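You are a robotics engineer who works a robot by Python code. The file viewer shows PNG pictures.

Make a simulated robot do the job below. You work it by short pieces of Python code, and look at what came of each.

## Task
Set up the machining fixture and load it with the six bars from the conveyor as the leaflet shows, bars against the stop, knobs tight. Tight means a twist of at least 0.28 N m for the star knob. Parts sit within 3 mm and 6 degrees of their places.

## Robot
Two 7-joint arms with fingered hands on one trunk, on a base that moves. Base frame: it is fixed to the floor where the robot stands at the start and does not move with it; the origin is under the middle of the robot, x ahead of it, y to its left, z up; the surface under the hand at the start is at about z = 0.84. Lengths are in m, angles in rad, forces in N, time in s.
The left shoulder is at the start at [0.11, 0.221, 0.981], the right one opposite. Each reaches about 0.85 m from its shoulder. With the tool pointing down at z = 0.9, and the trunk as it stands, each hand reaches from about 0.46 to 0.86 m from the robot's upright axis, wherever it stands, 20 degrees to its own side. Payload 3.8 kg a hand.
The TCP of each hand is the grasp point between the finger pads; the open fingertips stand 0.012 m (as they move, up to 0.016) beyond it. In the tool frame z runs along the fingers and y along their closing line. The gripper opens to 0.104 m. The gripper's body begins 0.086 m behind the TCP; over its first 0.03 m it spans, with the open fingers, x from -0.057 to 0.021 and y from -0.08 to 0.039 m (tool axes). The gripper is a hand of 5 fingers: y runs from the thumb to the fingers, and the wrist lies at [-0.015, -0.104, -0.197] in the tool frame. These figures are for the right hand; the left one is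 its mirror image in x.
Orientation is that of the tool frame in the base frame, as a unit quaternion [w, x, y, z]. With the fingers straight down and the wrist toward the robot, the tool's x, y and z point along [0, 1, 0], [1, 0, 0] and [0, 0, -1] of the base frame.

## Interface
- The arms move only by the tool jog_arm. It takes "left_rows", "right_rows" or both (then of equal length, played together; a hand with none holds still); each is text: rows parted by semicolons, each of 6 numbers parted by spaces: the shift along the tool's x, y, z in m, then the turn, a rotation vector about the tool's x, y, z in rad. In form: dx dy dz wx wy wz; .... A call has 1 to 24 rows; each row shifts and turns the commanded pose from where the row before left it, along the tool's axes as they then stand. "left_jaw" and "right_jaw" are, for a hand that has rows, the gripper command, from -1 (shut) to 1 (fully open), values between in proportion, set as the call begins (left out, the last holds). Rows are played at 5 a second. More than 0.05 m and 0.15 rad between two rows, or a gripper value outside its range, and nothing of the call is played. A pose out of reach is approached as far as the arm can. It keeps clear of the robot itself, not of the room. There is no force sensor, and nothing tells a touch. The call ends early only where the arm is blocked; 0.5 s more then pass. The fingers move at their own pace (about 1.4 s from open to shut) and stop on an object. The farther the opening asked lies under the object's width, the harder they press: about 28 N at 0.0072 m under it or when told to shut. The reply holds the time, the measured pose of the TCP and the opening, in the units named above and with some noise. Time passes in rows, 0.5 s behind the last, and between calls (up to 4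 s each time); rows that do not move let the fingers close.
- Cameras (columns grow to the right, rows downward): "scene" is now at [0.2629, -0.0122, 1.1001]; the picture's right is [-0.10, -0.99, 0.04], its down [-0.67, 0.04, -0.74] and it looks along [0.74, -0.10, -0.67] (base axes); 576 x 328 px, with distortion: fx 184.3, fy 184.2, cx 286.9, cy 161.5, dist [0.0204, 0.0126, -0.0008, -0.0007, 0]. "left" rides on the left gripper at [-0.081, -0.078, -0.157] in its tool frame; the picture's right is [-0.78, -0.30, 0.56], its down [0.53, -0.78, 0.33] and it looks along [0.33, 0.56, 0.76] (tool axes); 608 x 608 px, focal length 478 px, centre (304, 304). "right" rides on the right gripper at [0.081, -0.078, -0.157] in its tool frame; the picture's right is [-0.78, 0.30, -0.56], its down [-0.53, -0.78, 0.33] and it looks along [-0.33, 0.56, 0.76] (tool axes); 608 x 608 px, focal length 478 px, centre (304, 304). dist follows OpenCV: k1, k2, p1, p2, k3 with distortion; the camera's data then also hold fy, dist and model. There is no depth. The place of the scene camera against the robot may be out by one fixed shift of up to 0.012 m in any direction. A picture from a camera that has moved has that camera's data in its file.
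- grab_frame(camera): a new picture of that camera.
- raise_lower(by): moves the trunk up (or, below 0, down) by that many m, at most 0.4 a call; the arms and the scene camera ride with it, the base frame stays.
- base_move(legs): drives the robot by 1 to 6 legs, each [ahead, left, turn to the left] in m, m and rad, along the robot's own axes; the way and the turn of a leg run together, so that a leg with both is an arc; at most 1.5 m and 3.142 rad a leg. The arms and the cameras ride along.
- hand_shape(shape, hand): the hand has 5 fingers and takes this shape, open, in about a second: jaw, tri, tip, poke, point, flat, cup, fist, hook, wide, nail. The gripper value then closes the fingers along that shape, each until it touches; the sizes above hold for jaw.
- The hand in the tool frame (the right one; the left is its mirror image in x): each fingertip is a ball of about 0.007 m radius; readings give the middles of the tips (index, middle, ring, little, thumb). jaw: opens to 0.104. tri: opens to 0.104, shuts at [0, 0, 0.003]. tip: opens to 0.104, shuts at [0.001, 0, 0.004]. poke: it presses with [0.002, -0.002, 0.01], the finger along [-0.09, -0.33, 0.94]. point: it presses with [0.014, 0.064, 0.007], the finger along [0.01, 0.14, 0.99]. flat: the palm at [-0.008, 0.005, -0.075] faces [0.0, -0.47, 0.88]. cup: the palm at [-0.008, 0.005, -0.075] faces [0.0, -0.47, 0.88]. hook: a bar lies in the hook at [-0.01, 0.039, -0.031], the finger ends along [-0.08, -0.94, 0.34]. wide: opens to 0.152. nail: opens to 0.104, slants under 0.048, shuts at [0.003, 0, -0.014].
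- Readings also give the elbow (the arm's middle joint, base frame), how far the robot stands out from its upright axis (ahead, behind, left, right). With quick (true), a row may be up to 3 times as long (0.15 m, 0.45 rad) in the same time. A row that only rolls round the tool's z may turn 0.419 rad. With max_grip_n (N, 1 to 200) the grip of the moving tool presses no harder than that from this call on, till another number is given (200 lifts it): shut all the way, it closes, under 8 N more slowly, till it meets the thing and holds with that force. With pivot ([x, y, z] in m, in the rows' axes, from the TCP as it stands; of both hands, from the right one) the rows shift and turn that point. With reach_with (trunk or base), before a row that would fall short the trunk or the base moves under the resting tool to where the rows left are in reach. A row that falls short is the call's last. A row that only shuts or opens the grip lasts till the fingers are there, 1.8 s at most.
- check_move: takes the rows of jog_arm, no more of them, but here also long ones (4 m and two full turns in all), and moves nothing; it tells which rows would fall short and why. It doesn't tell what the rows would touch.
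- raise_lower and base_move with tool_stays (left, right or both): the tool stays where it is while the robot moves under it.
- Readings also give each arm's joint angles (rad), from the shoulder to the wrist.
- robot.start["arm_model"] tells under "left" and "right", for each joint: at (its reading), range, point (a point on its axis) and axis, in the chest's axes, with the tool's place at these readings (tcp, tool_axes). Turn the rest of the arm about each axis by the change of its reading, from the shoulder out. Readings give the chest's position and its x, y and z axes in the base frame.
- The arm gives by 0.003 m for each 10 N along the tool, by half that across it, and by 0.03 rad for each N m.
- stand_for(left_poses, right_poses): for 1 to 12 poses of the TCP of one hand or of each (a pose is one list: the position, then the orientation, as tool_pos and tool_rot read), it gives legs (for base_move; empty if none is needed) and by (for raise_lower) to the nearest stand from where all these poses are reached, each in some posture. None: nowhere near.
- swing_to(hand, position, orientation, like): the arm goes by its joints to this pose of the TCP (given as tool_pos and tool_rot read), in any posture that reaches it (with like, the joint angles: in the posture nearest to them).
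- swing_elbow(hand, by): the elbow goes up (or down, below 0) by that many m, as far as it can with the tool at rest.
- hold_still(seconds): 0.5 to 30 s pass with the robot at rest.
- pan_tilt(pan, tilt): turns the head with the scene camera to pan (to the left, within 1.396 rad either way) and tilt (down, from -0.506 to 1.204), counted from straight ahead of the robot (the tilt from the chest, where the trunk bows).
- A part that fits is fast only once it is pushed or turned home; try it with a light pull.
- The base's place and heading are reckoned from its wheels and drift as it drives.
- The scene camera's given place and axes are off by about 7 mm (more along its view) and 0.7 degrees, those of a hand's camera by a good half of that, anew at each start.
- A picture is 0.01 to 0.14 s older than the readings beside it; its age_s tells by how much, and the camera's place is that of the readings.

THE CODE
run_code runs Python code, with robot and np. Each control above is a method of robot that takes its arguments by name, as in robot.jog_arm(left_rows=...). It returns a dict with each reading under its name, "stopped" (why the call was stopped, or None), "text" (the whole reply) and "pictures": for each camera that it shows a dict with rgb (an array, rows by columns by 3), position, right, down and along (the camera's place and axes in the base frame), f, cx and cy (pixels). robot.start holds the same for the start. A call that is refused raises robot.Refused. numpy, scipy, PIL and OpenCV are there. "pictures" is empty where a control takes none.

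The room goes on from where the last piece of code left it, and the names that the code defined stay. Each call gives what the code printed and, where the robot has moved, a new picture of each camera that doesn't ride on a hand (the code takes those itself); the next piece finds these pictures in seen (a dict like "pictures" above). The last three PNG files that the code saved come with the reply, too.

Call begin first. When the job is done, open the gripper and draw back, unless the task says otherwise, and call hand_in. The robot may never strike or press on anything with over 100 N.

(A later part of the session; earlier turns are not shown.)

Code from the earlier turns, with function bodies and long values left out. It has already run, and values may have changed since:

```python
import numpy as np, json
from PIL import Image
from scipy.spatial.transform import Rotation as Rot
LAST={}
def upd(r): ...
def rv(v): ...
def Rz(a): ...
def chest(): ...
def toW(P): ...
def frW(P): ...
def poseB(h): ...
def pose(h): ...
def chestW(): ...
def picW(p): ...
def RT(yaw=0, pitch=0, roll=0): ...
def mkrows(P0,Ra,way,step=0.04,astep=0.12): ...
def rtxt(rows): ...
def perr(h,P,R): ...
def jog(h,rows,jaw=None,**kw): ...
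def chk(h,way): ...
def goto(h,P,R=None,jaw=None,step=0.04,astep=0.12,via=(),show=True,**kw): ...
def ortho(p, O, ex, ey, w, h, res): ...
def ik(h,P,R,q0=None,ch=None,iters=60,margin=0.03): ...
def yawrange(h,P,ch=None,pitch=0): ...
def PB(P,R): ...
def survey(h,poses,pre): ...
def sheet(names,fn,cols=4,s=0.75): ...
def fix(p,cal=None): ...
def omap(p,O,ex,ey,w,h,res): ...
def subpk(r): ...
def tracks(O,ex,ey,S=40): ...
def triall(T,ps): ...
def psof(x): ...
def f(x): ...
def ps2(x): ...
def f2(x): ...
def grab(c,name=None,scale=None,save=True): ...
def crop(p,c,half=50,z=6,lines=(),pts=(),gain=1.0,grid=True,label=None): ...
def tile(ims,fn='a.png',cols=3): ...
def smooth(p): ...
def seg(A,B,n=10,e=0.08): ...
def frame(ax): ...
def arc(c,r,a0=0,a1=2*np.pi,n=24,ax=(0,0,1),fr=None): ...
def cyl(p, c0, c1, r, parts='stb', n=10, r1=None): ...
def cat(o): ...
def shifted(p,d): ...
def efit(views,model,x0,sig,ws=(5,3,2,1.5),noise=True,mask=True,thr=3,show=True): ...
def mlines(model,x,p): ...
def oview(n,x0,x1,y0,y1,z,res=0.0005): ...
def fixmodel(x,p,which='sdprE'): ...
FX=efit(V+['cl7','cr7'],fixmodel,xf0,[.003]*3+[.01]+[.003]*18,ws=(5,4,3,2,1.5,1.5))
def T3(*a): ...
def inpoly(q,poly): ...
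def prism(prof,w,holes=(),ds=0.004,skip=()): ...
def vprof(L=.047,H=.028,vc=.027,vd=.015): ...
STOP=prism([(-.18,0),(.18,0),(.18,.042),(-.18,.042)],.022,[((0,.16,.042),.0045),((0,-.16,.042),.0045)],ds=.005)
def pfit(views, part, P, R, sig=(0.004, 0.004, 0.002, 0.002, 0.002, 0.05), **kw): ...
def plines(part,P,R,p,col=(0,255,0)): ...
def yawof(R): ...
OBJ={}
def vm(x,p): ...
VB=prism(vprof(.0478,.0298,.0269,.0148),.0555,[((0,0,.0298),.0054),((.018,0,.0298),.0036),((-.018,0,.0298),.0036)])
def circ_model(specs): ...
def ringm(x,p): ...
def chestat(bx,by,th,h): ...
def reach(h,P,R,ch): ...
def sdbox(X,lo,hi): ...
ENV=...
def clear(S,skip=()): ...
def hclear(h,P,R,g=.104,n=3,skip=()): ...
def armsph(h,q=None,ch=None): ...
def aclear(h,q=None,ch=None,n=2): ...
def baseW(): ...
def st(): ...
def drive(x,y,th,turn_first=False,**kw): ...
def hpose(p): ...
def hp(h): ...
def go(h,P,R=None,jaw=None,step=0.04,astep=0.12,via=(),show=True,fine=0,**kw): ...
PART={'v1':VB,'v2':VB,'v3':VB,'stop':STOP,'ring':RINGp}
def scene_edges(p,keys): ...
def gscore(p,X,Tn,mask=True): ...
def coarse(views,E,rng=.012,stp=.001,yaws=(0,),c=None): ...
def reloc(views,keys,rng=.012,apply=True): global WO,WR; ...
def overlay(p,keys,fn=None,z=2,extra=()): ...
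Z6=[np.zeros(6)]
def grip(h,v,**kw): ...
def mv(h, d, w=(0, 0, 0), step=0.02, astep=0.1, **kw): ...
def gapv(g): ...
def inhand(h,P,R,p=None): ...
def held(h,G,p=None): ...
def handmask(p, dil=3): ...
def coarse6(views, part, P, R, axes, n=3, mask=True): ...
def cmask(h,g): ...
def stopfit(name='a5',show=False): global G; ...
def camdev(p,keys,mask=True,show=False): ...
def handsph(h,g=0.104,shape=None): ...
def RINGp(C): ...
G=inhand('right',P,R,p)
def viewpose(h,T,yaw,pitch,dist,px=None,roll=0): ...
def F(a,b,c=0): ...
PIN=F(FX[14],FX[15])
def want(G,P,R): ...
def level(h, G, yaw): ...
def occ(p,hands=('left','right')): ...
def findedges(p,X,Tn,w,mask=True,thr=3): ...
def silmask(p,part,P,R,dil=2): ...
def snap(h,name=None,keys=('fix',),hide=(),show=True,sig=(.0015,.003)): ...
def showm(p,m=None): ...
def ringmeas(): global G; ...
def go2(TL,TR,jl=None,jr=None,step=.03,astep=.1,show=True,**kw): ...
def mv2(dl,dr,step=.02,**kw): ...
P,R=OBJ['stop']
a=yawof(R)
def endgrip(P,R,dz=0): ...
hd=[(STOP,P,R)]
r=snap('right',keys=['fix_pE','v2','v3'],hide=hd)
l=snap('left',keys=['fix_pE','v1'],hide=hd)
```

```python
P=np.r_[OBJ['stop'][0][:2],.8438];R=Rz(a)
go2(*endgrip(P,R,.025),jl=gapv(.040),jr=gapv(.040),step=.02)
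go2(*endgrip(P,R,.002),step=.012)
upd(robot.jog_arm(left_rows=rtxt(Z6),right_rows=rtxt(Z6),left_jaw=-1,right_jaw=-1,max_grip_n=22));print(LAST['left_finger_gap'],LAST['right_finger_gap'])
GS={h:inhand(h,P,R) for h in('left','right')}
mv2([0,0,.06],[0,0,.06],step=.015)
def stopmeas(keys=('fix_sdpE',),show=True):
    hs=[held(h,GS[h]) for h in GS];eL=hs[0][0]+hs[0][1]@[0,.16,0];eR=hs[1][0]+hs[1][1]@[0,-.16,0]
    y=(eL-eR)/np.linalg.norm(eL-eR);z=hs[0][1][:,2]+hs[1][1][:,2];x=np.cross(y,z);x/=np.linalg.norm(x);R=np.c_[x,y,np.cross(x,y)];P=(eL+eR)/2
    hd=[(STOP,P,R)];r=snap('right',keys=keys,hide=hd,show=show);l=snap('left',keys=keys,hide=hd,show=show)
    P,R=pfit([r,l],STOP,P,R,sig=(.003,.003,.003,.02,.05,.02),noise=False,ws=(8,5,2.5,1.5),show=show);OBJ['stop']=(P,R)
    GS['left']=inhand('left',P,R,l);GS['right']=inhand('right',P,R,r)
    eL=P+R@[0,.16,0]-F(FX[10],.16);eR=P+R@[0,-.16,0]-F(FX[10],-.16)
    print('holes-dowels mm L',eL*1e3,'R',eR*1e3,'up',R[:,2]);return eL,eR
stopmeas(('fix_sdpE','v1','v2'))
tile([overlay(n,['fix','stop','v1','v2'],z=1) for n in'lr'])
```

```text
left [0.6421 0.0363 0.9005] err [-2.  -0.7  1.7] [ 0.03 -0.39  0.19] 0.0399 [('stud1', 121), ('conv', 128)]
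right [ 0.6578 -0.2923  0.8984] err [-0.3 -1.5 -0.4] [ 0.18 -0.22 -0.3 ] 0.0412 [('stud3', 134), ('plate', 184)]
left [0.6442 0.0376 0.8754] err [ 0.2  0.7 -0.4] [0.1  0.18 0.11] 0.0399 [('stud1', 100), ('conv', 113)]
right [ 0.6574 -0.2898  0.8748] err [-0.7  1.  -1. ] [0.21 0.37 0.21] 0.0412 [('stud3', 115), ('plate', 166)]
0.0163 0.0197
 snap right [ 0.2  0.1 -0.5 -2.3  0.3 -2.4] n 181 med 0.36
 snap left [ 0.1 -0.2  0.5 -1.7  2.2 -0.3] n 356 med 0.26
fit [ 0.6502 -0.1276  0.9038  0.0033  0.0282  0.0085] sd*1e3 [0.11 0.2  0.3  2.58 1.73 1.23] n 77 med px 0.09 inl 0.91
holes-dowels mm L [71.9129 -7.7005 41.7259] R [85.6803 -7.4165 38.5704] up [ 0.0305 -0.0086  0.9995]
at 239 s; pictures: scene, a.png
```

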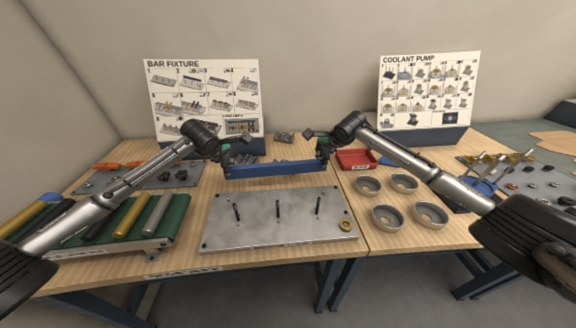

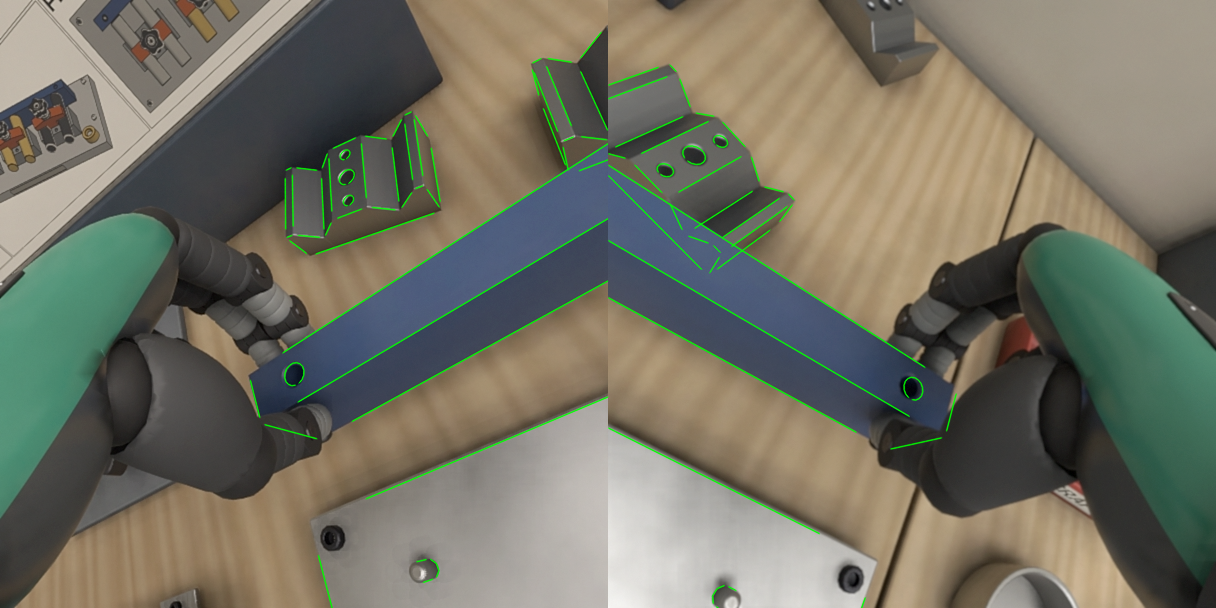

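```python
def stopto(z,step=.02):
    P,R=OBJ['stop'];Pt=F(FX[10],0,z);Rt=Rz(FX[3]);D=Rt@R.T;T={}
    for h in GS:
        a_,A=want(GS[h],P,R);b_,B=hp(h);T[h]=(b_+(D@(a_-P)+Pt-a_),D@B)
    go2(T['left'],T['right'],step=step,show=False)
stopto(.045);stopmeas(('fix_sdpE','v1','v2'))
stopto(.045);stopmeas(('fix_sdpE','v1','v2'))
tile([overlay(n,['fix','stop','v1','v2'],z=1) for n in'lr']+[crop(n,F(FX[10],y,.02),60,5,mlines(fixmodel,FX,n)+plines(STOP,*OBJ['stop'],n),gain=1.3) for n,y in(('l',.16),('r',-.16))],cols=2)
```

```text
snap right [-2.  -0.5  0.9 -1.6 -3.7 -1. ] n 305 med 0.24
 snap left [ 0.7  1.7  1.2 -1.8  1.7 -1.2] n 440 med 0.22
fit [ 0.5711 -0.119   0.9079  0.0014  0.0029 -0.0058] sd*1e3 [0.09 0.15 0.18 2.76 1.58 1.37] n 79 med px 0.16 inl 0.91
holes-dowels mm L [-1.7254  1.04   43.9866] R [ 1.0912  1.0471 44.4992] up [-0.0009  0.0016  1.    ]
 snap right [-1.8  0.9  0.1 -2.3 -0.4 -3.1] n 302 med 0.24
 snap left [ 0.4  1.6  0.3 -4.2  1.  -2. ] n 439 med 0.23
fit [ 0.5715 -0.1202  0.9084 -0.0019 -0.0002 -0.007 ] sd*1e3 [0.08 0.15 0.16 2.84 1.62 1.42] n 79 med px 0.17 inl 0.89
holes-dowels mm L [ 0.2815 -0.1004 44.5366] R [-0.0714 -0.0993 44.8659] up [0.0009 0.001  1.    ]
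at 241 s; pictures: scene, a.png
```

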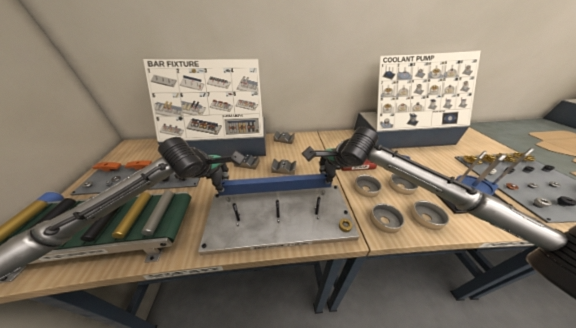

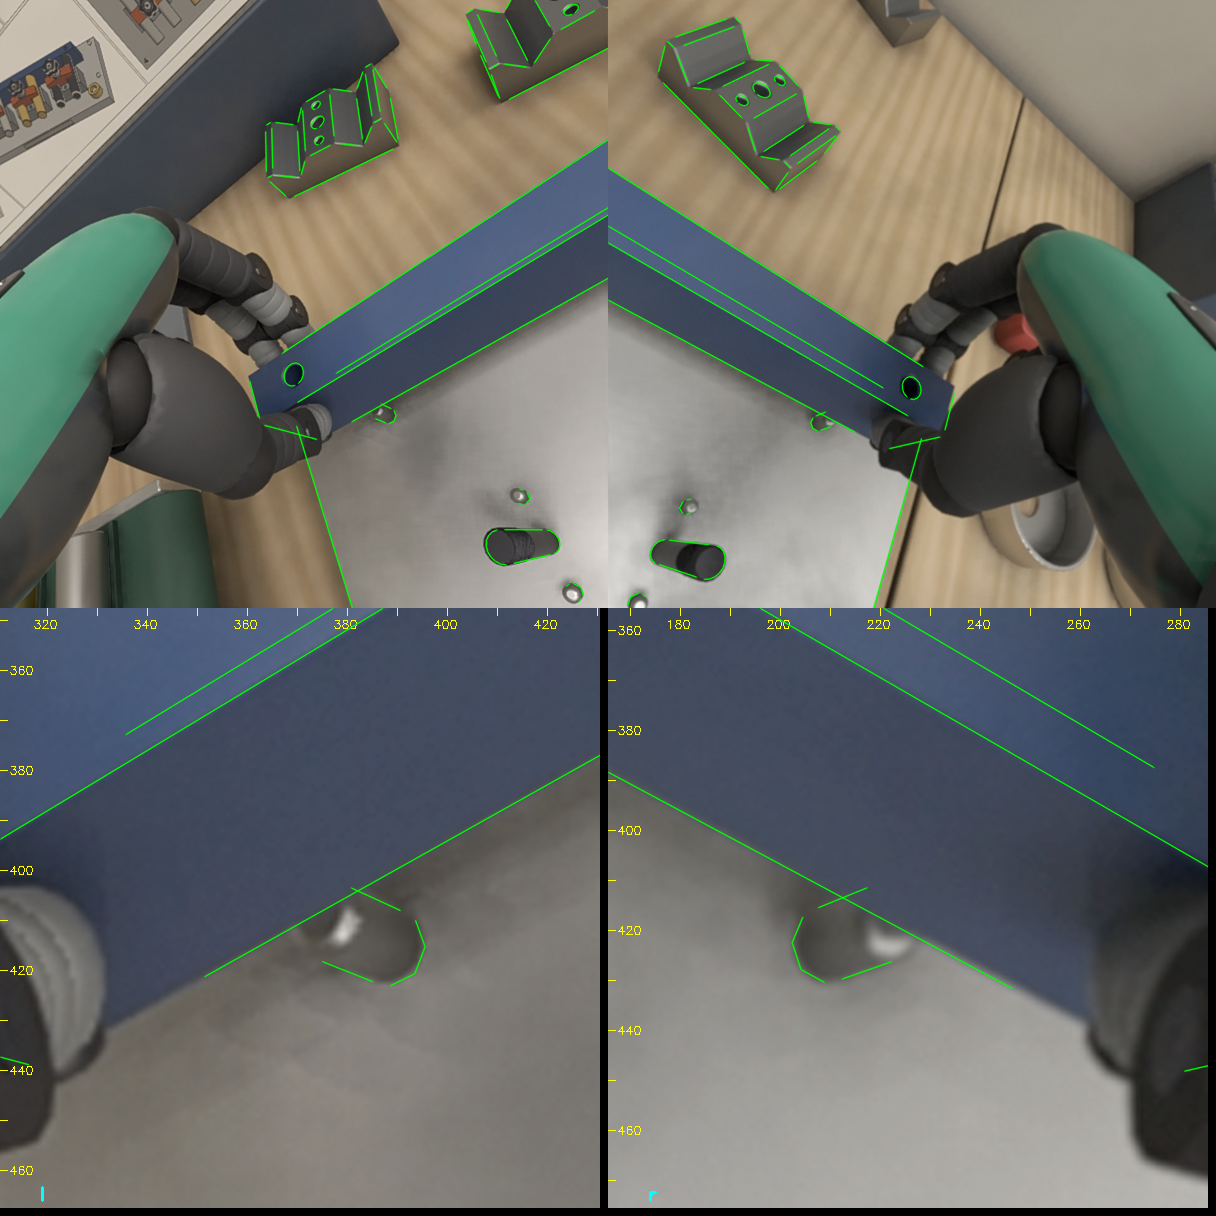

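```python
K=('fix_sdpE','v1','v2')
stopto(.020,.012);eL,eR=stopmeas(K,False)
for i in range(2):
    if max(np.abs(eL[:2]).max(),np.abs(eR[:2]).max())<.0005:break
    stopto(.019);eL,eR=stopmeas(K,False)
stopto(.013,.003);stopmeas(K,False)
stopto(.008,.003);stopmeas(K,False)
tile([overlay(n,['fix','stop'],z=1) for n in'lr'])
```

```text
holes-dowels mm L [ 1.6167 -0.6052 20.9653] R [ 0.269  -0.5993 20.5491] up [ 0.0017 -0.0013  1.    ]
holes-dowels mm L [-0.5249 -0.3084 19.5145] R [-0.5454 -0.3084 19.4805] up [ 0.0017 -0.0001  1.    ]
holes-dowels mm L [-0.4785 -0.1691 18.7357] R [-0.3958 -0.1693 18.8252] up [-0.0044  0.0003  1.    ]
holes-dowels mm L [-0.7927 -0.9523 12.5667] R [-0.6762 -0.952  12.0019] up [ 0.0125 -0.0018  0.9999]
holes-dowels mm L [-1.2318 -0.6189  8.2598] R [-0.3974 -0.619   8.8199] up [0.006  0.0018 1.    ]
at 245 s; pictures: scene, a.png
```

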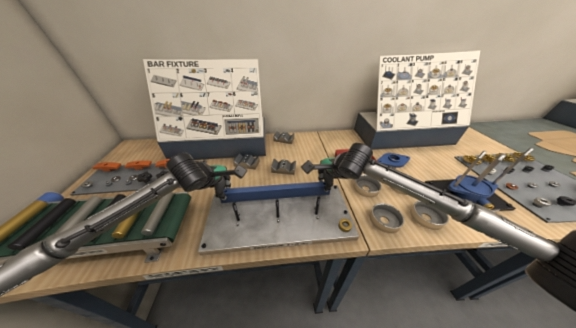

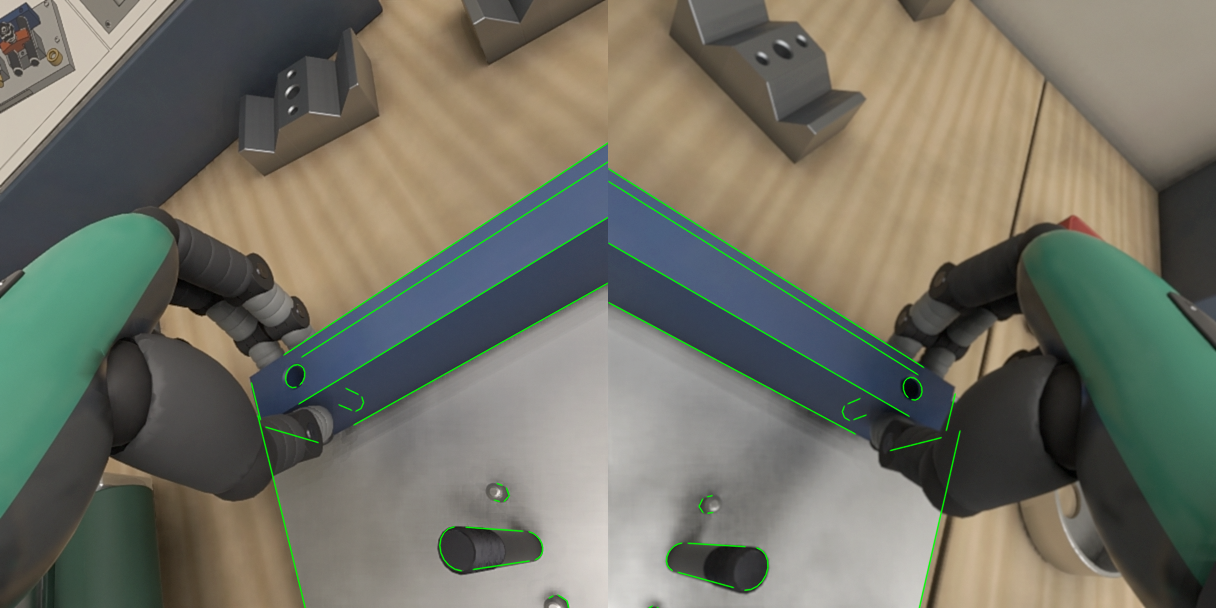

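```python
mv2([0,0,-.006],[0,0,-.006],step=.003);stopmeas(K,False)
mv2([0,0,-.005],[0,0,-.005],step=.003);stopmeas(K,False)
upd(robot.jog_arm(left_rows=rtxt(Z6),right_rows=rtxt(Z6),left_jaw=gapv(.044),right_jaw=gapv(.044)))
mv2([0,0,.07],[0,0,.07],step=.02)
P,R=F(FX[10],0,0),Rz(FX[3]);hd=[(STOP,P,R)];r=snap('right',keys=K,hide=hd);l=snap('left',keys=K,hide=hd)
P1,R1=pfit([r,l],STOP,P,R,sig=(.003,.003,.003,.02,.05,.02),noise=False,ws=(8,5,2.5,1.5));print((P1-P)*1e3);OBJ['stop']=(P,R)
tile([overlay(n,['fix','stop'],z=1) for n in'lr'])
```

```text
holes-dowels mm L [-0.9735 -0.5783  3.4767] R [-0.3442 -0.577   2.3739] up [ 0.0074 -0.0034  1.    ]
holes-dowels mm L [-0.8037 -0.8633  3.6829] R [-0.3263 -0.8493  0.6248] up [ 0.0113 -0.0096  0.9999]
 snap right [-0.7  0.   0.1 -2.5 -0.4 -0.8] n 319 med 0.24
 snap left [-0.5  2.1  0.9 -6.8 -3.2 -4.8] n 498 med 0.26
fit [ 0.5712 -0.1202  0.8648  0.0043  0.0063  0.0009] sd*1e3 [0.08 0.11 0.17 2.75 1.79 0.99] n 114 med px 0.18 inl 0.84
[-0.2555 -0.105   1.1536]
at 251 s; pictures: scene, a.png
```

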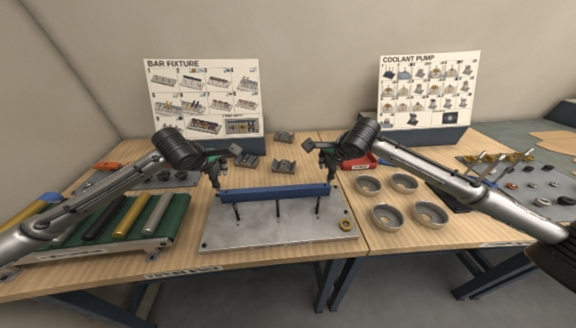

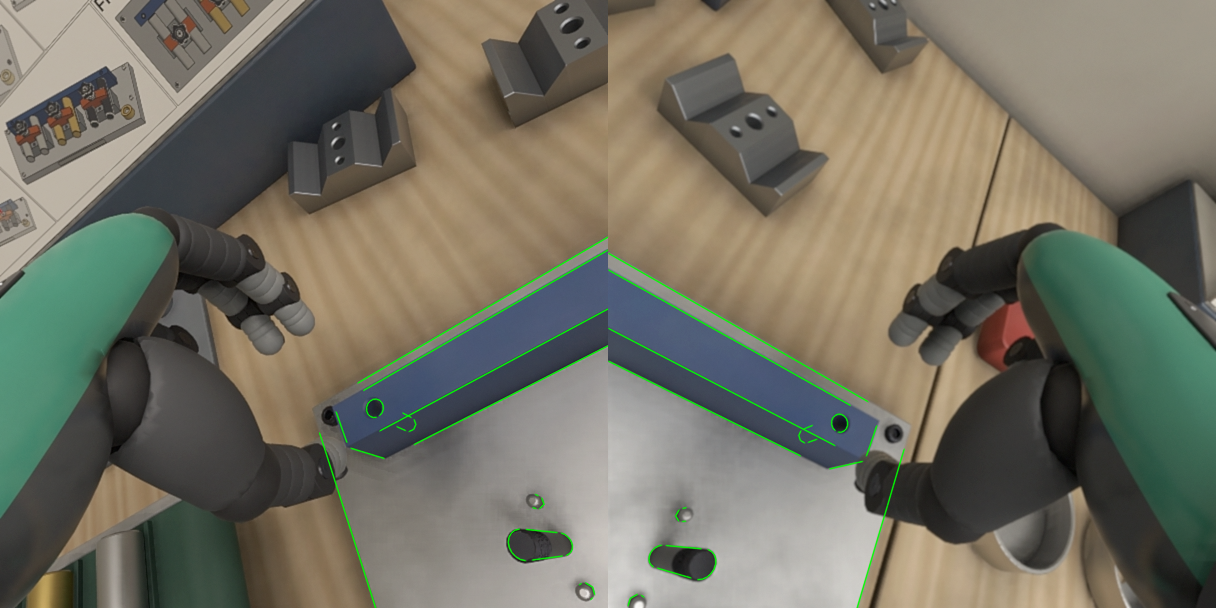

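```python
ENV['stop']=([.56,-.30,.86],[.583,.06,.906])
go('right',[.5,-.33,1.05],RT(.3))
ims=[]
for yaw,pt,d,px in[(-5,18,.34,(450,330)),(-55,15,.36,(430,200))]:
    Pl,Rl=viewpose('left',F(.065,.15,.01),yaw,pt,d,px);print(Pl,hclear('left',Pl,Rl,.044),chk('left',[(Pl,Rl)])[:80])
```

```text
right at [ 0.5024 -0.3318  1.05  ] err [ 2.4 -1.8 -0. ] [-0.01 -0.15  0.07] gap 0.0449 q [1.026, 1.215, -0.759, 2.131, 1.192, -1.292, 0.508] [('table', 301), ('stud3', 303)]
[0.4609 0.0788 0.9991] [('stud1', 83), ('conv', 88), ('stop', 114)] left hand would fall short: row 1 (row 1: joint 4 at its end (1 is at the should
[0.525  0.2135 0.96  ] [('conv', 33), ('table', 98), ('plate', 127)] every row is in reach
left fingertips at the last pose, as now bent (base frame)
at 252 s; pictures: scene
```

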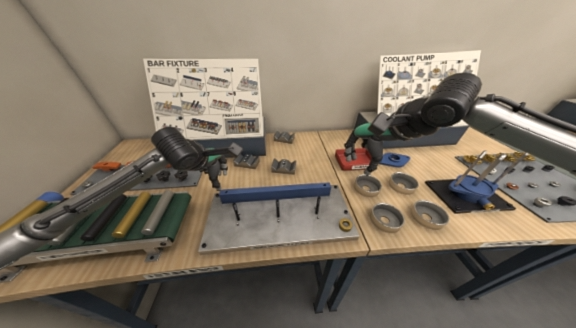

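```python
ENV['conv']=([.41,.135,.84],[.585,.59,.935])
def press(h,X,depth=.006,R=None):
    R=RT(0) if R is None else R;tip=np.array([.002*(1 if h=='right' else -1),-.002,.01]);P=np.array(X)-R@tip
    go(h,P+[0,0,.02],R,show=False,fine=1);z=[]
    for d in[.003,0,-.003,-depth]:
        jog(h,mkrows(P+[0,0,.02] if not z else P+[0,0,dl],R,[(P+[0,0,d],R)],.008));dl=d;z.append(((hp(h)[0]-P)[2]*1e3).round(1))
    print(h,'cmd 3,0,-3,..; got',z,LAST[h+'_fingertips'][0]);p=grab(h,h[0],save=False)
    mv(h,[0,0,.04]);return p
upd(robot.hand_shape(shape='poke',hand='left'));upd(robot.hand_shape(shape='poke',hand='right'))
p1=press('left',F(FX[10],.148,.042),.007)
go('right',[.57,-.27,.97],RT(0));p2=press('right',F(FX[10],-.148,.042),.007)
mv2([0,0,.02],[0,0,.02])
P,R=OBJ['stop'];hd=[(STOP,P,R)];r=snap('right',keys=K,hide=hd);l=snap('left',keys=K,hide=hd)
P1,R1=pfit([r,l],STOP,P,R,sig=(.003,.003,.003,.02,.05,.02),noise=False,ws=(8,5,2.5,1.5));print((P1-P)*1e3)
tile([p1['rgb'],p2['rgb']])
```

```text
left cmd 3,0,-3,..; got [np.float64(5.0), np.float64(2.6), np.float64(2.5), np.float64(0.6)] [-0.0036, -0.0022, 0.002]
right at [ 0.5676 -0.2688  0.9718] err [-2.4  1.2  1.8] [ 0.01 -0.    0.01] gap 0.0 q [1.028, 0.822, -0.953, 1.906, 0.719, -1.405, 0.88] [('stud3', 190), ('table', 213)]
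right cmd 3,0,-3,..; got [np.float64(1.4), np.float64(1.6), np.float64(-0.1), np.float64(0.2)] [0.0026, -0.0013, 0.0021]
 snap right [-1.1  0.8  0.  -2.5 -1.6 -0.7] n 333 med 0.22
 snap left [ 0.3  0.5  1.  -2.2  2.1 -3.2] n 522 med 0.21
fit [ 0.5713 -0.1205  0.8649  0.0161  0.0084  0.0016] sd*1e3 [0.07 0.13 0.16 3.03 1.74 0.94] n 126 med px 0.20 inl 0.85
[-0.0693 -0.469   1.276 ]
at 269 s; pictures: scene, a.png
```

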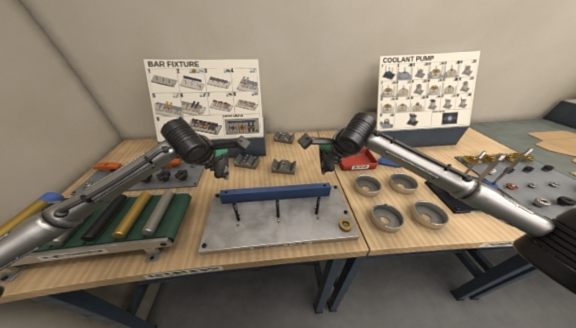

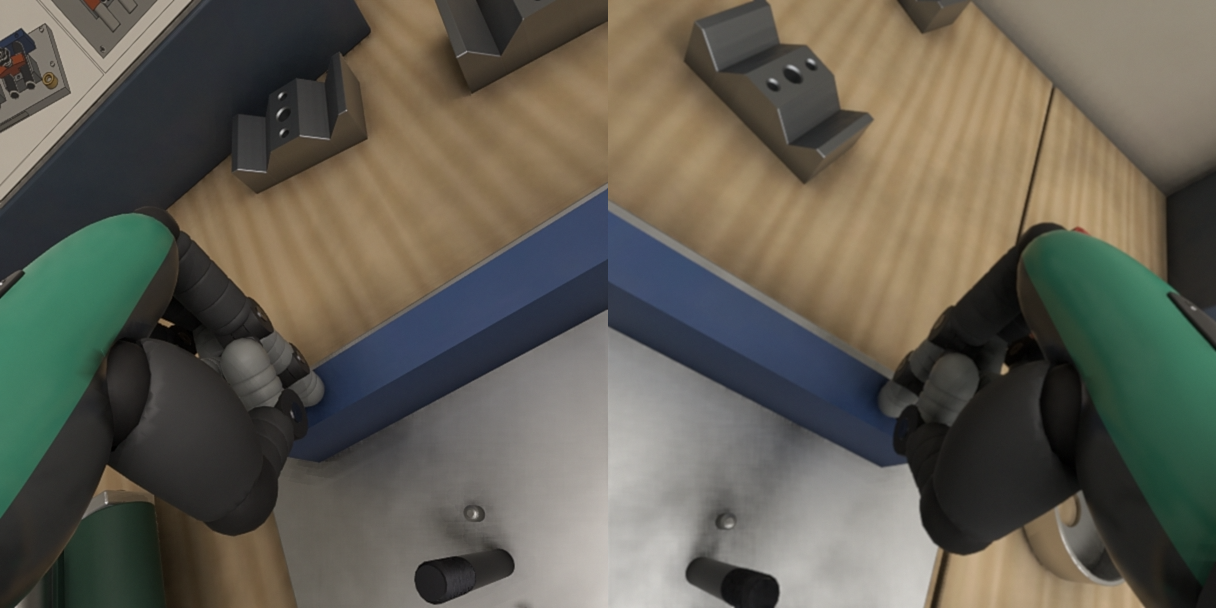

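```python
upd(robot.hand_shape(shape='jaw',hand='left'));upd(robot.hand_shape(shape='tri',hand='right'))
go('right',[.5,-.36,1.06],RT(.6));vs=[]
hd=[(STOP,*OBJ['stop'])]
for i,(P_,y,pt) in enumerate([([.52,.16,1.02],-80,10),([.47,.10,1.03],-45,5)]):
    go('left',P_,RT(np.radians(y),np.radians(pt)),show=False);vs.append(snap('left','m%d'%i,keys=K,hide=hd))
go('left',[.5,.25,1.10],RT(-.3))
for i,(P_,y,pt) in enumerate([([.50,-.08,1.02],75,10),([.50,-.34,1.03],70,5)]):
    go('right',P_,RT(np.radians(y),np.radians(pt)),show=False);vs.append(snap('right','m%d'%(i+2),keys=K,hide=hd))
P,R=OBJ['stop'];P1,R1=pfit(vs,STOP,P,R,sig=(.003,.003,.003,.02,.05,.02),noise=False,ws=(6,4,2.5,1.5));print((P1+R1@[0,.16,0]-F(FX[10],.16))*1e3,(P1+R1@[0,-.16,0]-F(FX[10],-.16))*1e3)
tile([crop(v,F(FX[10],y,.015),60,4,plines(STOP,P,R,v),gain=1.3) for v,y in zip(vs,(.16,.16,.16,-.16))],cols=4)
```

```text
right at [ 0.4971 -0.3605  1.0593] err [-2.9 -0.5 -0.7] [-0.11 -0.27 -0.31] gap 0.0989 q [0.977, 1.297, -0.684, 2.03, 1.485, -1.201, 0.045] [('table', 322), ('stud3', 331)]
 snap left [ 1.1 -0.6 -0.5 -0.   0.6 -3. ] n 242 med 0.21
 snap left [-0.2  0.6 -0.9 -1.1 -4.5 -3.3] n 444 med 0.15
left at [0.5001 0.2493 1.1019] err [ 0.1 -0.7  1.9] [ 0.25  0.27 -0.27] gap 0.0972 q [0.888, 1.466, -0.508, 1.967, 1.513, -1.248, 0.175] [('lwall', 129), ('conv', 300)]
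 snap right [-1.2  0.2 -0.1 -0.3 -3.6 -1.9] n 204 med 0.21
 snap right [-1.7 -0.7 -0.7 -0.1 -1.6 -1.4] n 451 med 0.28
fit [ 0.5706 -0.1198  0.865   0.0005  0.0158 -0.001 ] sd*1e3 [0.08 0.06 0.09 0.57 1.79 0.42] n 508 med px 0.24 inl 0.89
[-0.6613  0.2388  1.4599] [-0.9936  0.2397  1.3262]
at 286 s; pictures: scene, a.png
```

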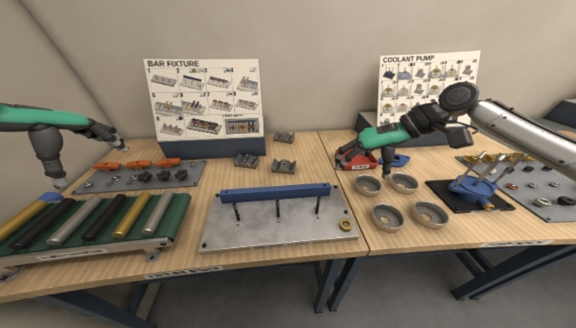

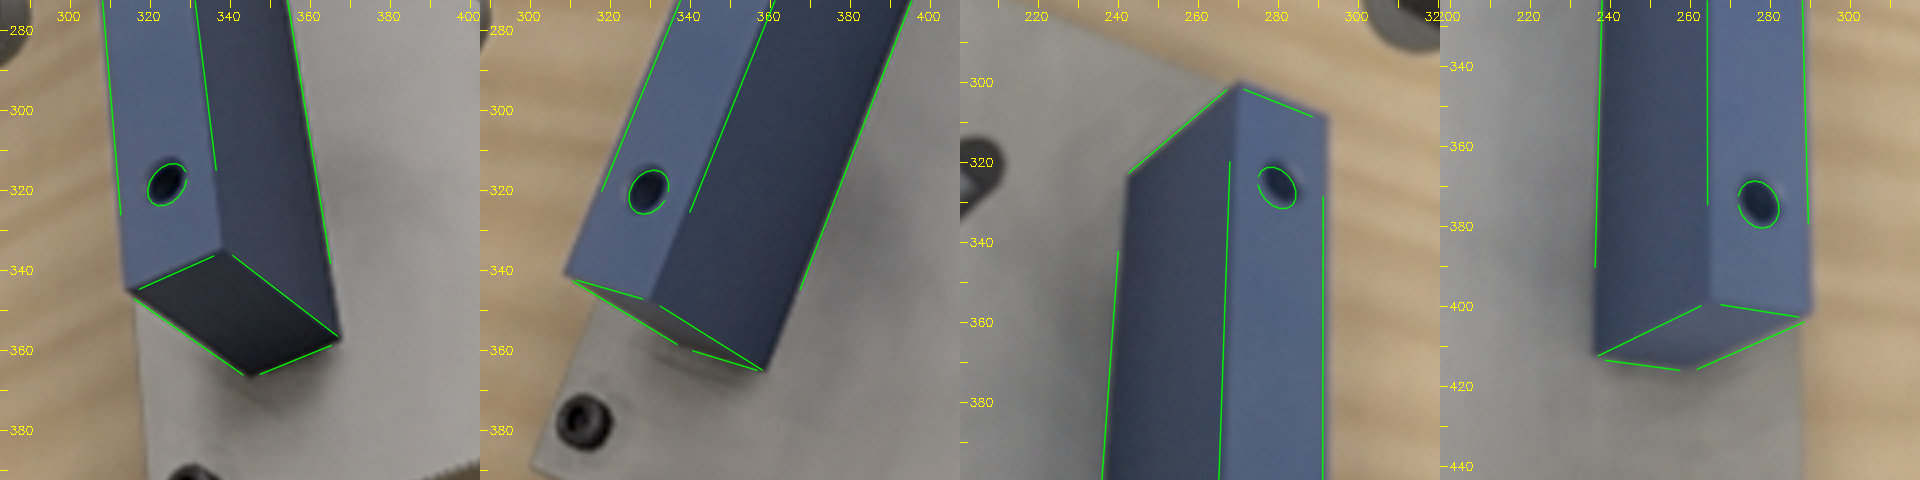

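```python
def locate(h,key,keys=(),rng=0.0,part=None,show=False):
    part=part or PART[key];P,R=OBJ[key];p=snap(h,keys=keys,show=show)
    if rng:P,R=coarse6([p],part,P,R,[([rng,0,0,0,0,0],int(rng*2000)+1),([0,rng,0,0,0,0],int(rng*2000)+1),([0,0,0,0,0,rng*10],5)])
    P,R=pfit([p],part,P,R,sig=(.003,.003,.0005,.002,.002,.05),ws=(7,4,2.5,1.5),noise=False,show=show)
    print(' located',key,P,'moved',np.round((P-OBJ[key][0])*1e3,1),'yaw %.3f'%yawof(R),'med %.2f n %d'%(np.median(np.abs(efit.r)),len(efit.r)));return P,Rz(yawof(R)),p
P,R=OBJ['v2'];Rg=RT(yawof(R));Pg=np.r_[P[:2],.867]
print(chk('right',[(np.array([.62,-.25,1.02]),RT(0)),(Pg+[0,0,.07],Rg),(Pg,Rg)])[:200],hclear('right',Pg,Rg,.072))
go('right',Pg+[0,0,.06],Rg,via=[(np.array([.62,-.25,1.02]),RT(0))],jaw=gapv(.074))
P,R,p=locate('right','v2');Pg=np.r_[P[:2],.867];Rg=RT(yawof(R))
go('right',Pg,Rg,step=.02,fine=1);P,R,p=locate('right','v2');print(inhand('right',P,R,p)[0])
Image.fromarray(crop(p,(304,304),304,1,plines(VB,P,R,p),grid=False)).save('a.png')
```

```text
every row is in reach
right fingertips at the last pose, as now bent (base frame): [[0.634, -0.423, 0.862], [0.624, -0.438, 0.861], [0.561, -0.413, 0.92], [0.554, -0.421, 0.927], [0.533, -0.362, 0.863 [('table', 12), ('plate', 76), ('stand', 76)]
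right at [ 0.7376 -0.1613  0.9241] err [ 0.3 -3.  -2.9] [ 0.01  0.54 -0.04] gap 0.0754 q [1.337, 0.016, -1.087, 0.661, 0.522, -1.168, 0.89] [('stud3', 145), ('stud2', 161)]
 located v2 [ 0.7371 -0.1575  0.8427] moved [-0.3  0.8 -0. ] yaw -0.242 med 0.20 n 226
right at [ 0.7384 -0.1578  0.8664] err [ 1.3 -0.3 -0.6] [-0.11 -0.07 -0.1 ] gap 0.0754 q [1.297, -0.052, -1.178, 0.492, 0.541, -1.0, 0.923] [('stud3', 110), ('stud2', 116)]
 located v2 [ 0.7391 -0.1585  0.8416] moved [ 1.7 -0.1 -1.1] yaw -0.242 med 0.24 n 144
[-0.0004  0.0007  0.0248]
at 295 s; pictures: scene, a.png
```

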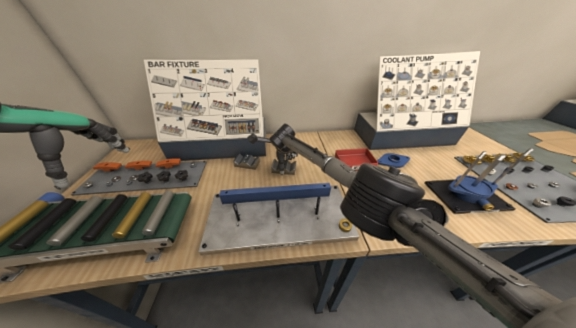

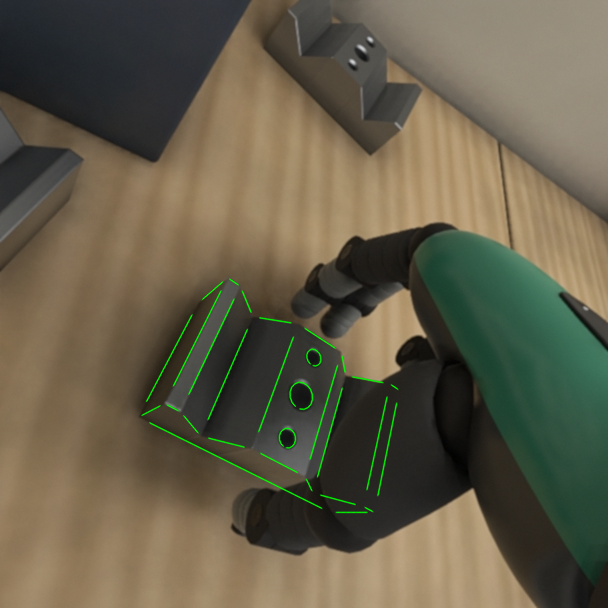

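```python
def track(h,part,sig=(.002,.002,.002,.08,.08,.08),show=True):
    global G
    p=snap(h,keys=());P,R=held(h,G,p);P,R=pfit([p],part,P,R,sig=sig,ws=(9,6,4,2.5,1.5),noise=False,show=False);G=inhand(h,P,R,p)
    if show:print(' G',np.round(G[0]*1e3,1),'tilt',np.round(R[:2,2],3),'yaw %.3f'%yawof(R),'z %.4f'%P[2],'gap',LAST[h+'_finger_gap'],'med %.2f n %d'%(np.median(np.abs(efit.r)),len(efit.r)))
    return P,R,p
G=inhand('right',P,R,p);grip('right',-1,max_grip_n=200);track('right',VB)
mv('right',[0,0,.015],step=.005)
for i in range(4):P,R,p=track('right',VB);upd(robot.hold_still(seconds=1))
Image.fromarray(crop(p,(304,304),304,1,plines(VB,P,R,p),grid=False)).save('a.png')
```

```text
gap 0.0491 [[0.0097, 0.0329, 0.0041], [-0.0088, 0.0329, 0.0046], [-0.0255, -0.0067, -0.0575], [-0.0361, -0.0084, -0.0645], [0.0003, -0.0314, 0.0035]]
 G [-0.3  1.  25.6] tilt [-0.012 -0.005] yaw -0.242 z 0.8408 gap 0.0491 med 0.31 n 118
 G [ 0.6  0.1 26.1] tilt [-0.014 -0.033] yaw -0.251 z 0.8568 gap 0.0434 med 0.30 n 142
 G [ 0.6  0.1 26.1] tilt [-0.014 -0.034] yaw -0.251 z 0.8567 gap 0.0434 med 0.31 n 145
 G [ 0.6  0.1 26.1] tilt [-0.013 -0.037] yaw -0.234 z 0.8566 gap 0.043 med 0.32 n 143
 G [ 0.6  0.1 26.1] tilt [-0.013 -0.038] yaw -0.233 z 0.8566 gap 0.043 med 0.32 n 141
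at 307 s; pictures: scene, a.png
```

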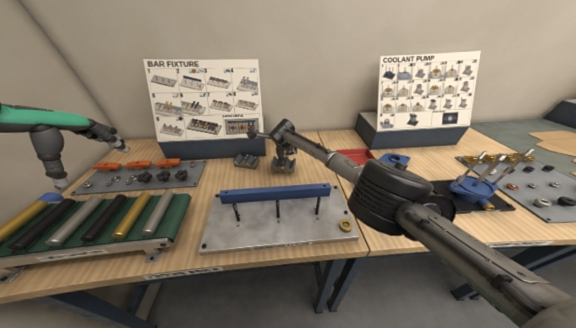

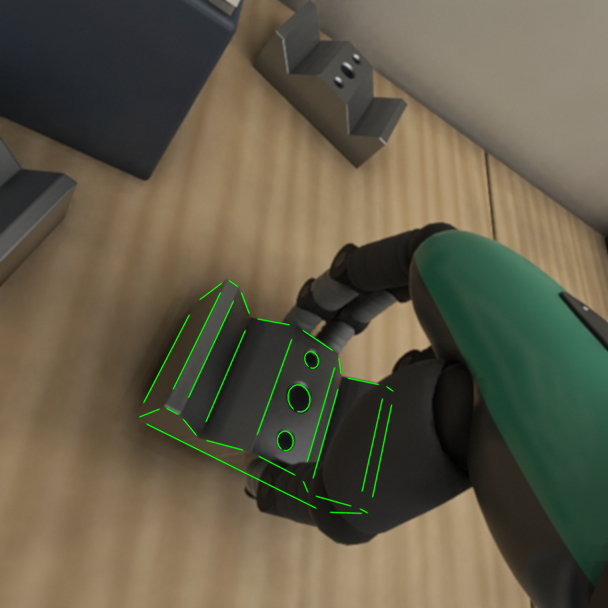

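```python
OTH={'left':'right','right':'left'}
FK_=['fix_sdE','stop','ring']
HID=[]
def meas(h,part,Pt,both=True,sig=(.002,.002,.002,.05,.05,.05),show=True,keys=None,ws=(8,5,3,1.5)):
    global G
    keys=keys or FK_;hd=[(part,*held(h,G))]+HID;vs=[snap(h,keys=keys,hide=hd,show=False)]
    if both:vs.append(snap(OTH[h],keys=keys,hide=hd,show=False))
    P,R=held(h,G,vs[0]);P,R=pfit(vs,part,P,R,sig=sig,ws=ws,noise=False,show=False);G=inhand(h,P,R,vs[0])
    if show:print(' off mm',np.round((P-Pt)*1e3,1),'tilt',np.round(R[:2,2],3),'yaw %.3f'%yawof(R),'G',np.round(G[0]*1e3,1),'gap',LAST[h+'_finger_gap'],'med %.2f n %d'%(np.median(np.abs(efit.r)),len(efit.r)))
    meas.last=(P,R,vs);return P,R
def shiftto(h,P,R,Pt,Rt=None,step=.02,kr=1.0,**kw):
    # rigid move of the hand that takes the part from (P,R) to (Pt,Rt); Rt None: only level it
    if Rt is None:
        w=np.cross(R[:,2],[0,0,1])
    else:w=Rot.from_matrix(Rt@R.T).as_rotvec()
    D=rv(w*kr);a_,A=want(G,P,R);return mv(h,D@(a_-P)+Pt-a_,w*kr,step=step,**kw)
def shot(part,half=(100,60),fn='a.png',extra=True,gain=1.4):
    P,R,vs=meas.last;ims=[]
    for v,hf in zip(vs,half):
        ims.append(crop(v,P+[0,0,.005],hf,600//(2*hf),plines(part,P,R,v)+[(a_,(255,255,0)) for a_,_ in fixmodel(FX,v,'sd')],gain=gain))
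    tile(ims,fn)
STUD=[F(0,.12),F(0,0),F(0,-.12)];RF=Rz(FX[3])
mv('right',[-.02,0,.11],step=.03)
P,R=held('right',G);shiftto('right',P,R,STUD[2]+[0,0,.10],RF,step=.03)
Pl,Rl=viewpose('left',STUD[2]+[0,0,.045],-70,10,.40);print(Pl,hclear('left',Pl,Rl))
go('left',Pl,Rl)
reloc([snap('left',keys=()),snap('right',keys=())],FK_,rng=.002)
P,R=meas('right',VB,STUD[2]);shiftto('right',P,R,STUD[2]+[0,0,.085],RF);P,R=meas('right',VB,STUD[2])
shot(VB,(150,100))
```

```text
[ 0.4986 -0.022   1.0233] [('stud1', 70), ('stud2', 92), ('conv', 119)]
left at [ 0.5015 -0.0213  1.022 ] err [ 2.9  0.6 -1.3] [ 0.13 -0.31  0.22] gap 0.0972 q [0.92, 0.827, -0.742, 1.927, 1.491, -1.175, -0.391] [('conv', 157), ('table', 209)]
fit [ 0.0016 -0.0001  0.0001  0.0008] sd*1e3 [0.4  0.4  0.31 0.8 ] n 452 med px 0.30 inl 0.76
 off mm [-1.6 -2.1 97.9] tilt [-0.009  0.007] yaw -0.013 G [ 0.8  0.8 27.7] gap 0.0424 med 0.32 n 325
 off mm [-0.3  1.5 84.8] tilt [0.002 0.003] yaw -0.005 G [ 1.   0.6 27.4] gap 0.0424 med 0.25 n 320
at 320 s; pictures: scene, a.png
```

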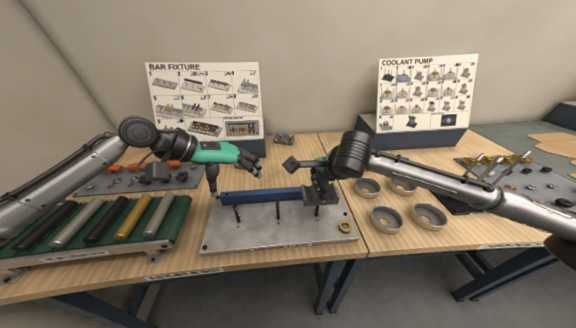

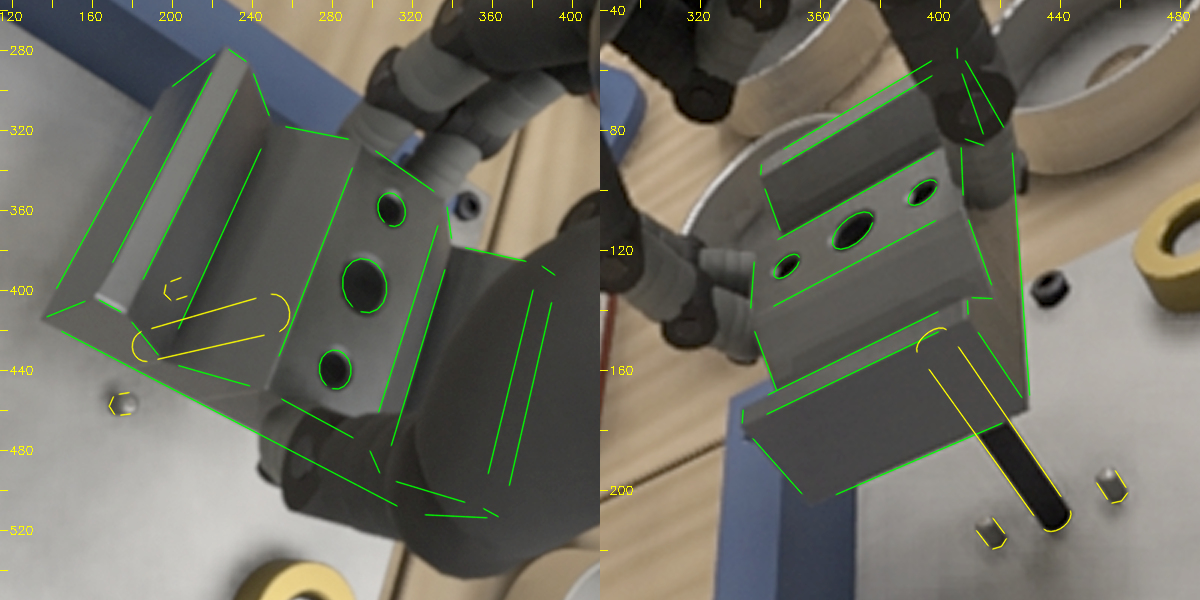

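```python
def centre(h,part,Pt,Rt,z,tol=.0005,n=4,**kw):
    P,R=meas.last[:2]
    for i in range(n):
        if np.linalg.norm((P-Pt)[:2])<tol and abs(P[2]-Pt[2]-z)<.0015:break
        shiftto(h,P,R,Pt+[0,0,z],Rt,step=.01,kr=.7);P,R=meas(h,part,Pt,**kw)
def descend(h,part,Pt,Rt,zs,gain=.6,stuck=.0025,kr=.5,step=.004,**kw):
    P,R=meas.last[:2]
    for z in zs:
        T=np.r_[P[:2]+gain*(Pt-P)[:2],Pt[2]+z];shiftto(h,P,R,T,Rt,step=step,kr=kr);P,R=meas(h,part,Pt,**kw)
        if P[2]-Pt[2]-z>stuck:print(' not following at',z);return False
    return True
centre('right',VB,STUD[2],RF,.079)
ok=descend('right',VB,STUD[2],RF,[.074,.069,.06,.045,.028,.015])
shot(VB,(150,100))
```

```text
off mm [-0.6 -1.2 78.9] tilt [ 0.    -0.004] yaw -0.003 G [ 0.6  0.8 27.6] gap 0.0426 med 0.28 n 322
 off mm [ 0.8  0.1 77.9] tilt [-0.006  0.005] yaw -0.002 G [ 0.6  0.8 27.7] gap 0.0426 med 0.28 n 327
 off mm [ 0.2  0.1 79.5] tilt [ 0.003 -0.004] yaw -0.003 G [ 0.6  0.8 27.7] gap 0.0426 med 0.29 n 324
 off mm [-0.1 -1.1 73.6] tilt [0.002 0.015] yaw 0.001 G [ 0.4  0.8 28.1] gap 0.0426 med 0.32 n 321
 off mm [ 0.4  0.2 69.1] tilt [0.001 0.012] yaw 0.005 G [ 0.4  0.7 27.8] gap 0.0422 med 0.26 n 319
 off mm [-0.8  1.  59.9] tilt [0.002 0.007] yaw -0.006 G [ 0.5  0.7 27.9] gap 0.0422 med 0.27 n 325
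 off mm [ 0.   0.6 45. ] tilt [0.    0.002] yaw -0.012 G [ 0.8  0.5 27.6] gap 0.0422 med 0.34 n 318
 off mm [-0.3 -0.3 28.6] tilt [-0.002  0.002] yaw -0.005 G [ 0.6  0.6 27.9] gap 0.0422 med 0.38 n 297
 off mm [ 0.   0.6 14.4] tilt [ 0.006 -0.005] yaw 0.006 G [ 0.5  0.4 28. ] gap 0.0423 med 0.27 n 316
at 342 s; pictures: scene, a.png
```

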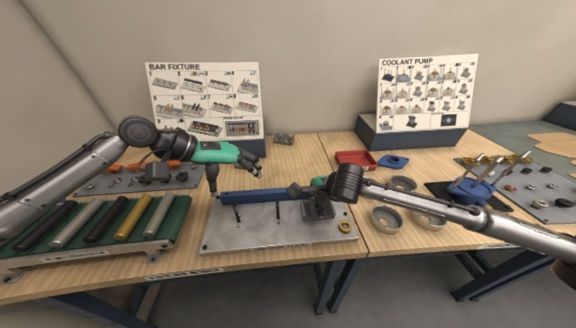

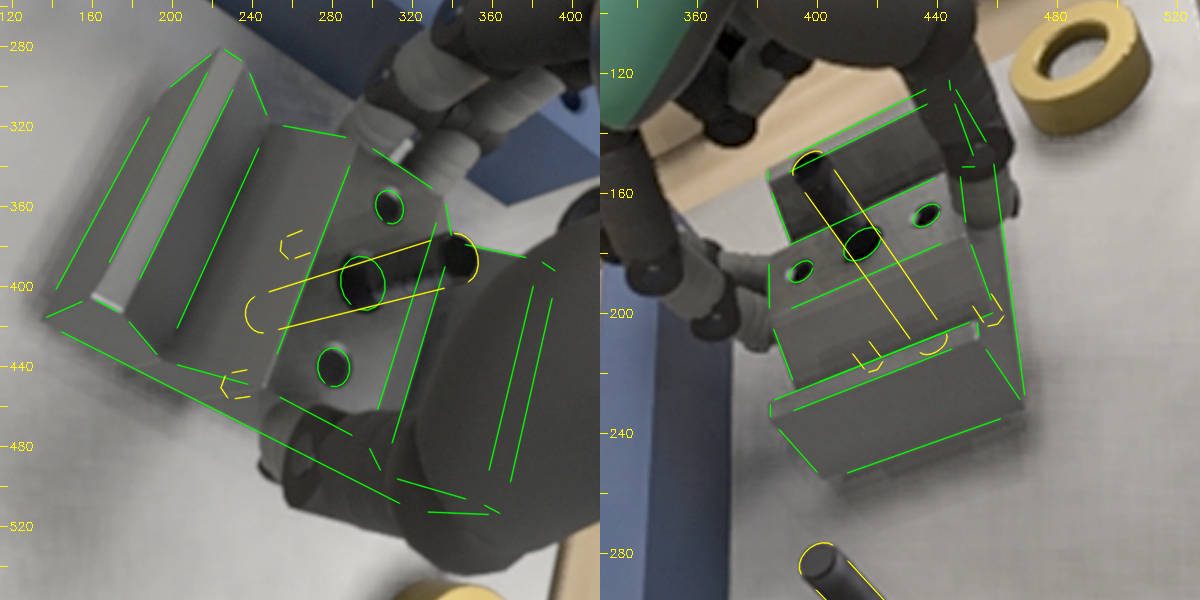

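```python
ok=descend('right',VB,STUD[2],RF,[.009,.005,.001])
if ok:
    mv('right',[0,0,-.005],step=.0025);meas('right',VB,STUD[2])
    grip('right',gapv(.068));mv('right',[0,0,.09],step=.025)
    OBJ['v2']=(STUD[2].copy(),RF);HID=[(VB,*OBJ['v2'])]
    vs=[snap(h,keys=FK_,hide=HID) for h in('right','left')];P,R=pfit(vs,VB,*OBJ['v2'],sig=(.002,.002,.002,.05,.05,.05),noise=False);print((P-STUD[2])*1e3);meas.last=(P,R,vs)
shot(VB,(150,100))
```

```text
off mm [0.1 0.2 8.7] tilt [-0.002  0.001] yaw -0.005 G [ 0.8  0.2 27.9] gap 0.0423 med 0.32 n 323
 off mm [-0.3  0.5  5. ] tilt [ 0.004 -0.015] yaw -0.002 G [ 1.2  0.1 27.8] gap 0.0423 med 0.28 n 315
 off mm [-0.3  0.7  1.4] tilt [ 0.001 -0.021] yaw -0.009 G [ 1.2 -0.1 27.9] gap 0.042 med 0.29 n 300
 off mm [-0.2  0.6  0.2] tilt [-0.003 -0.001] yaw -0.008 G [ 0.5 -0.2 27.3] gap 0.0417 med 0.30 n 316
gap 0.0686 [[0.0086, 0.0402, 0.0042], [-0.0077, 0.0407, 0.0041], [-0.0246, -0.0065, -0.0564], [-0.0365, -0.0082, -0.0618], [0.0004, -0.0421, 0.0031]]
 snap right [-0.2  1.2 -0.7  0.4 -0.7  1. ] n 105 med 0.26
 snap left [ 1.7 -0.1 -0.3 -2.5  3.3 -1. ] n 321 med 0.37
fit [ 0.4948 -0.24    0.8633 -0.0032 -0.0071 -0.002 ] sd*1e3 [0.05 0.05 0.09 1.45 2.26 0.98] n 462 med px 0.30 inl 0.80
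[ 0.0638 -0.0529 -0.3582]
at 356 s; pictures: scene, a.png
```

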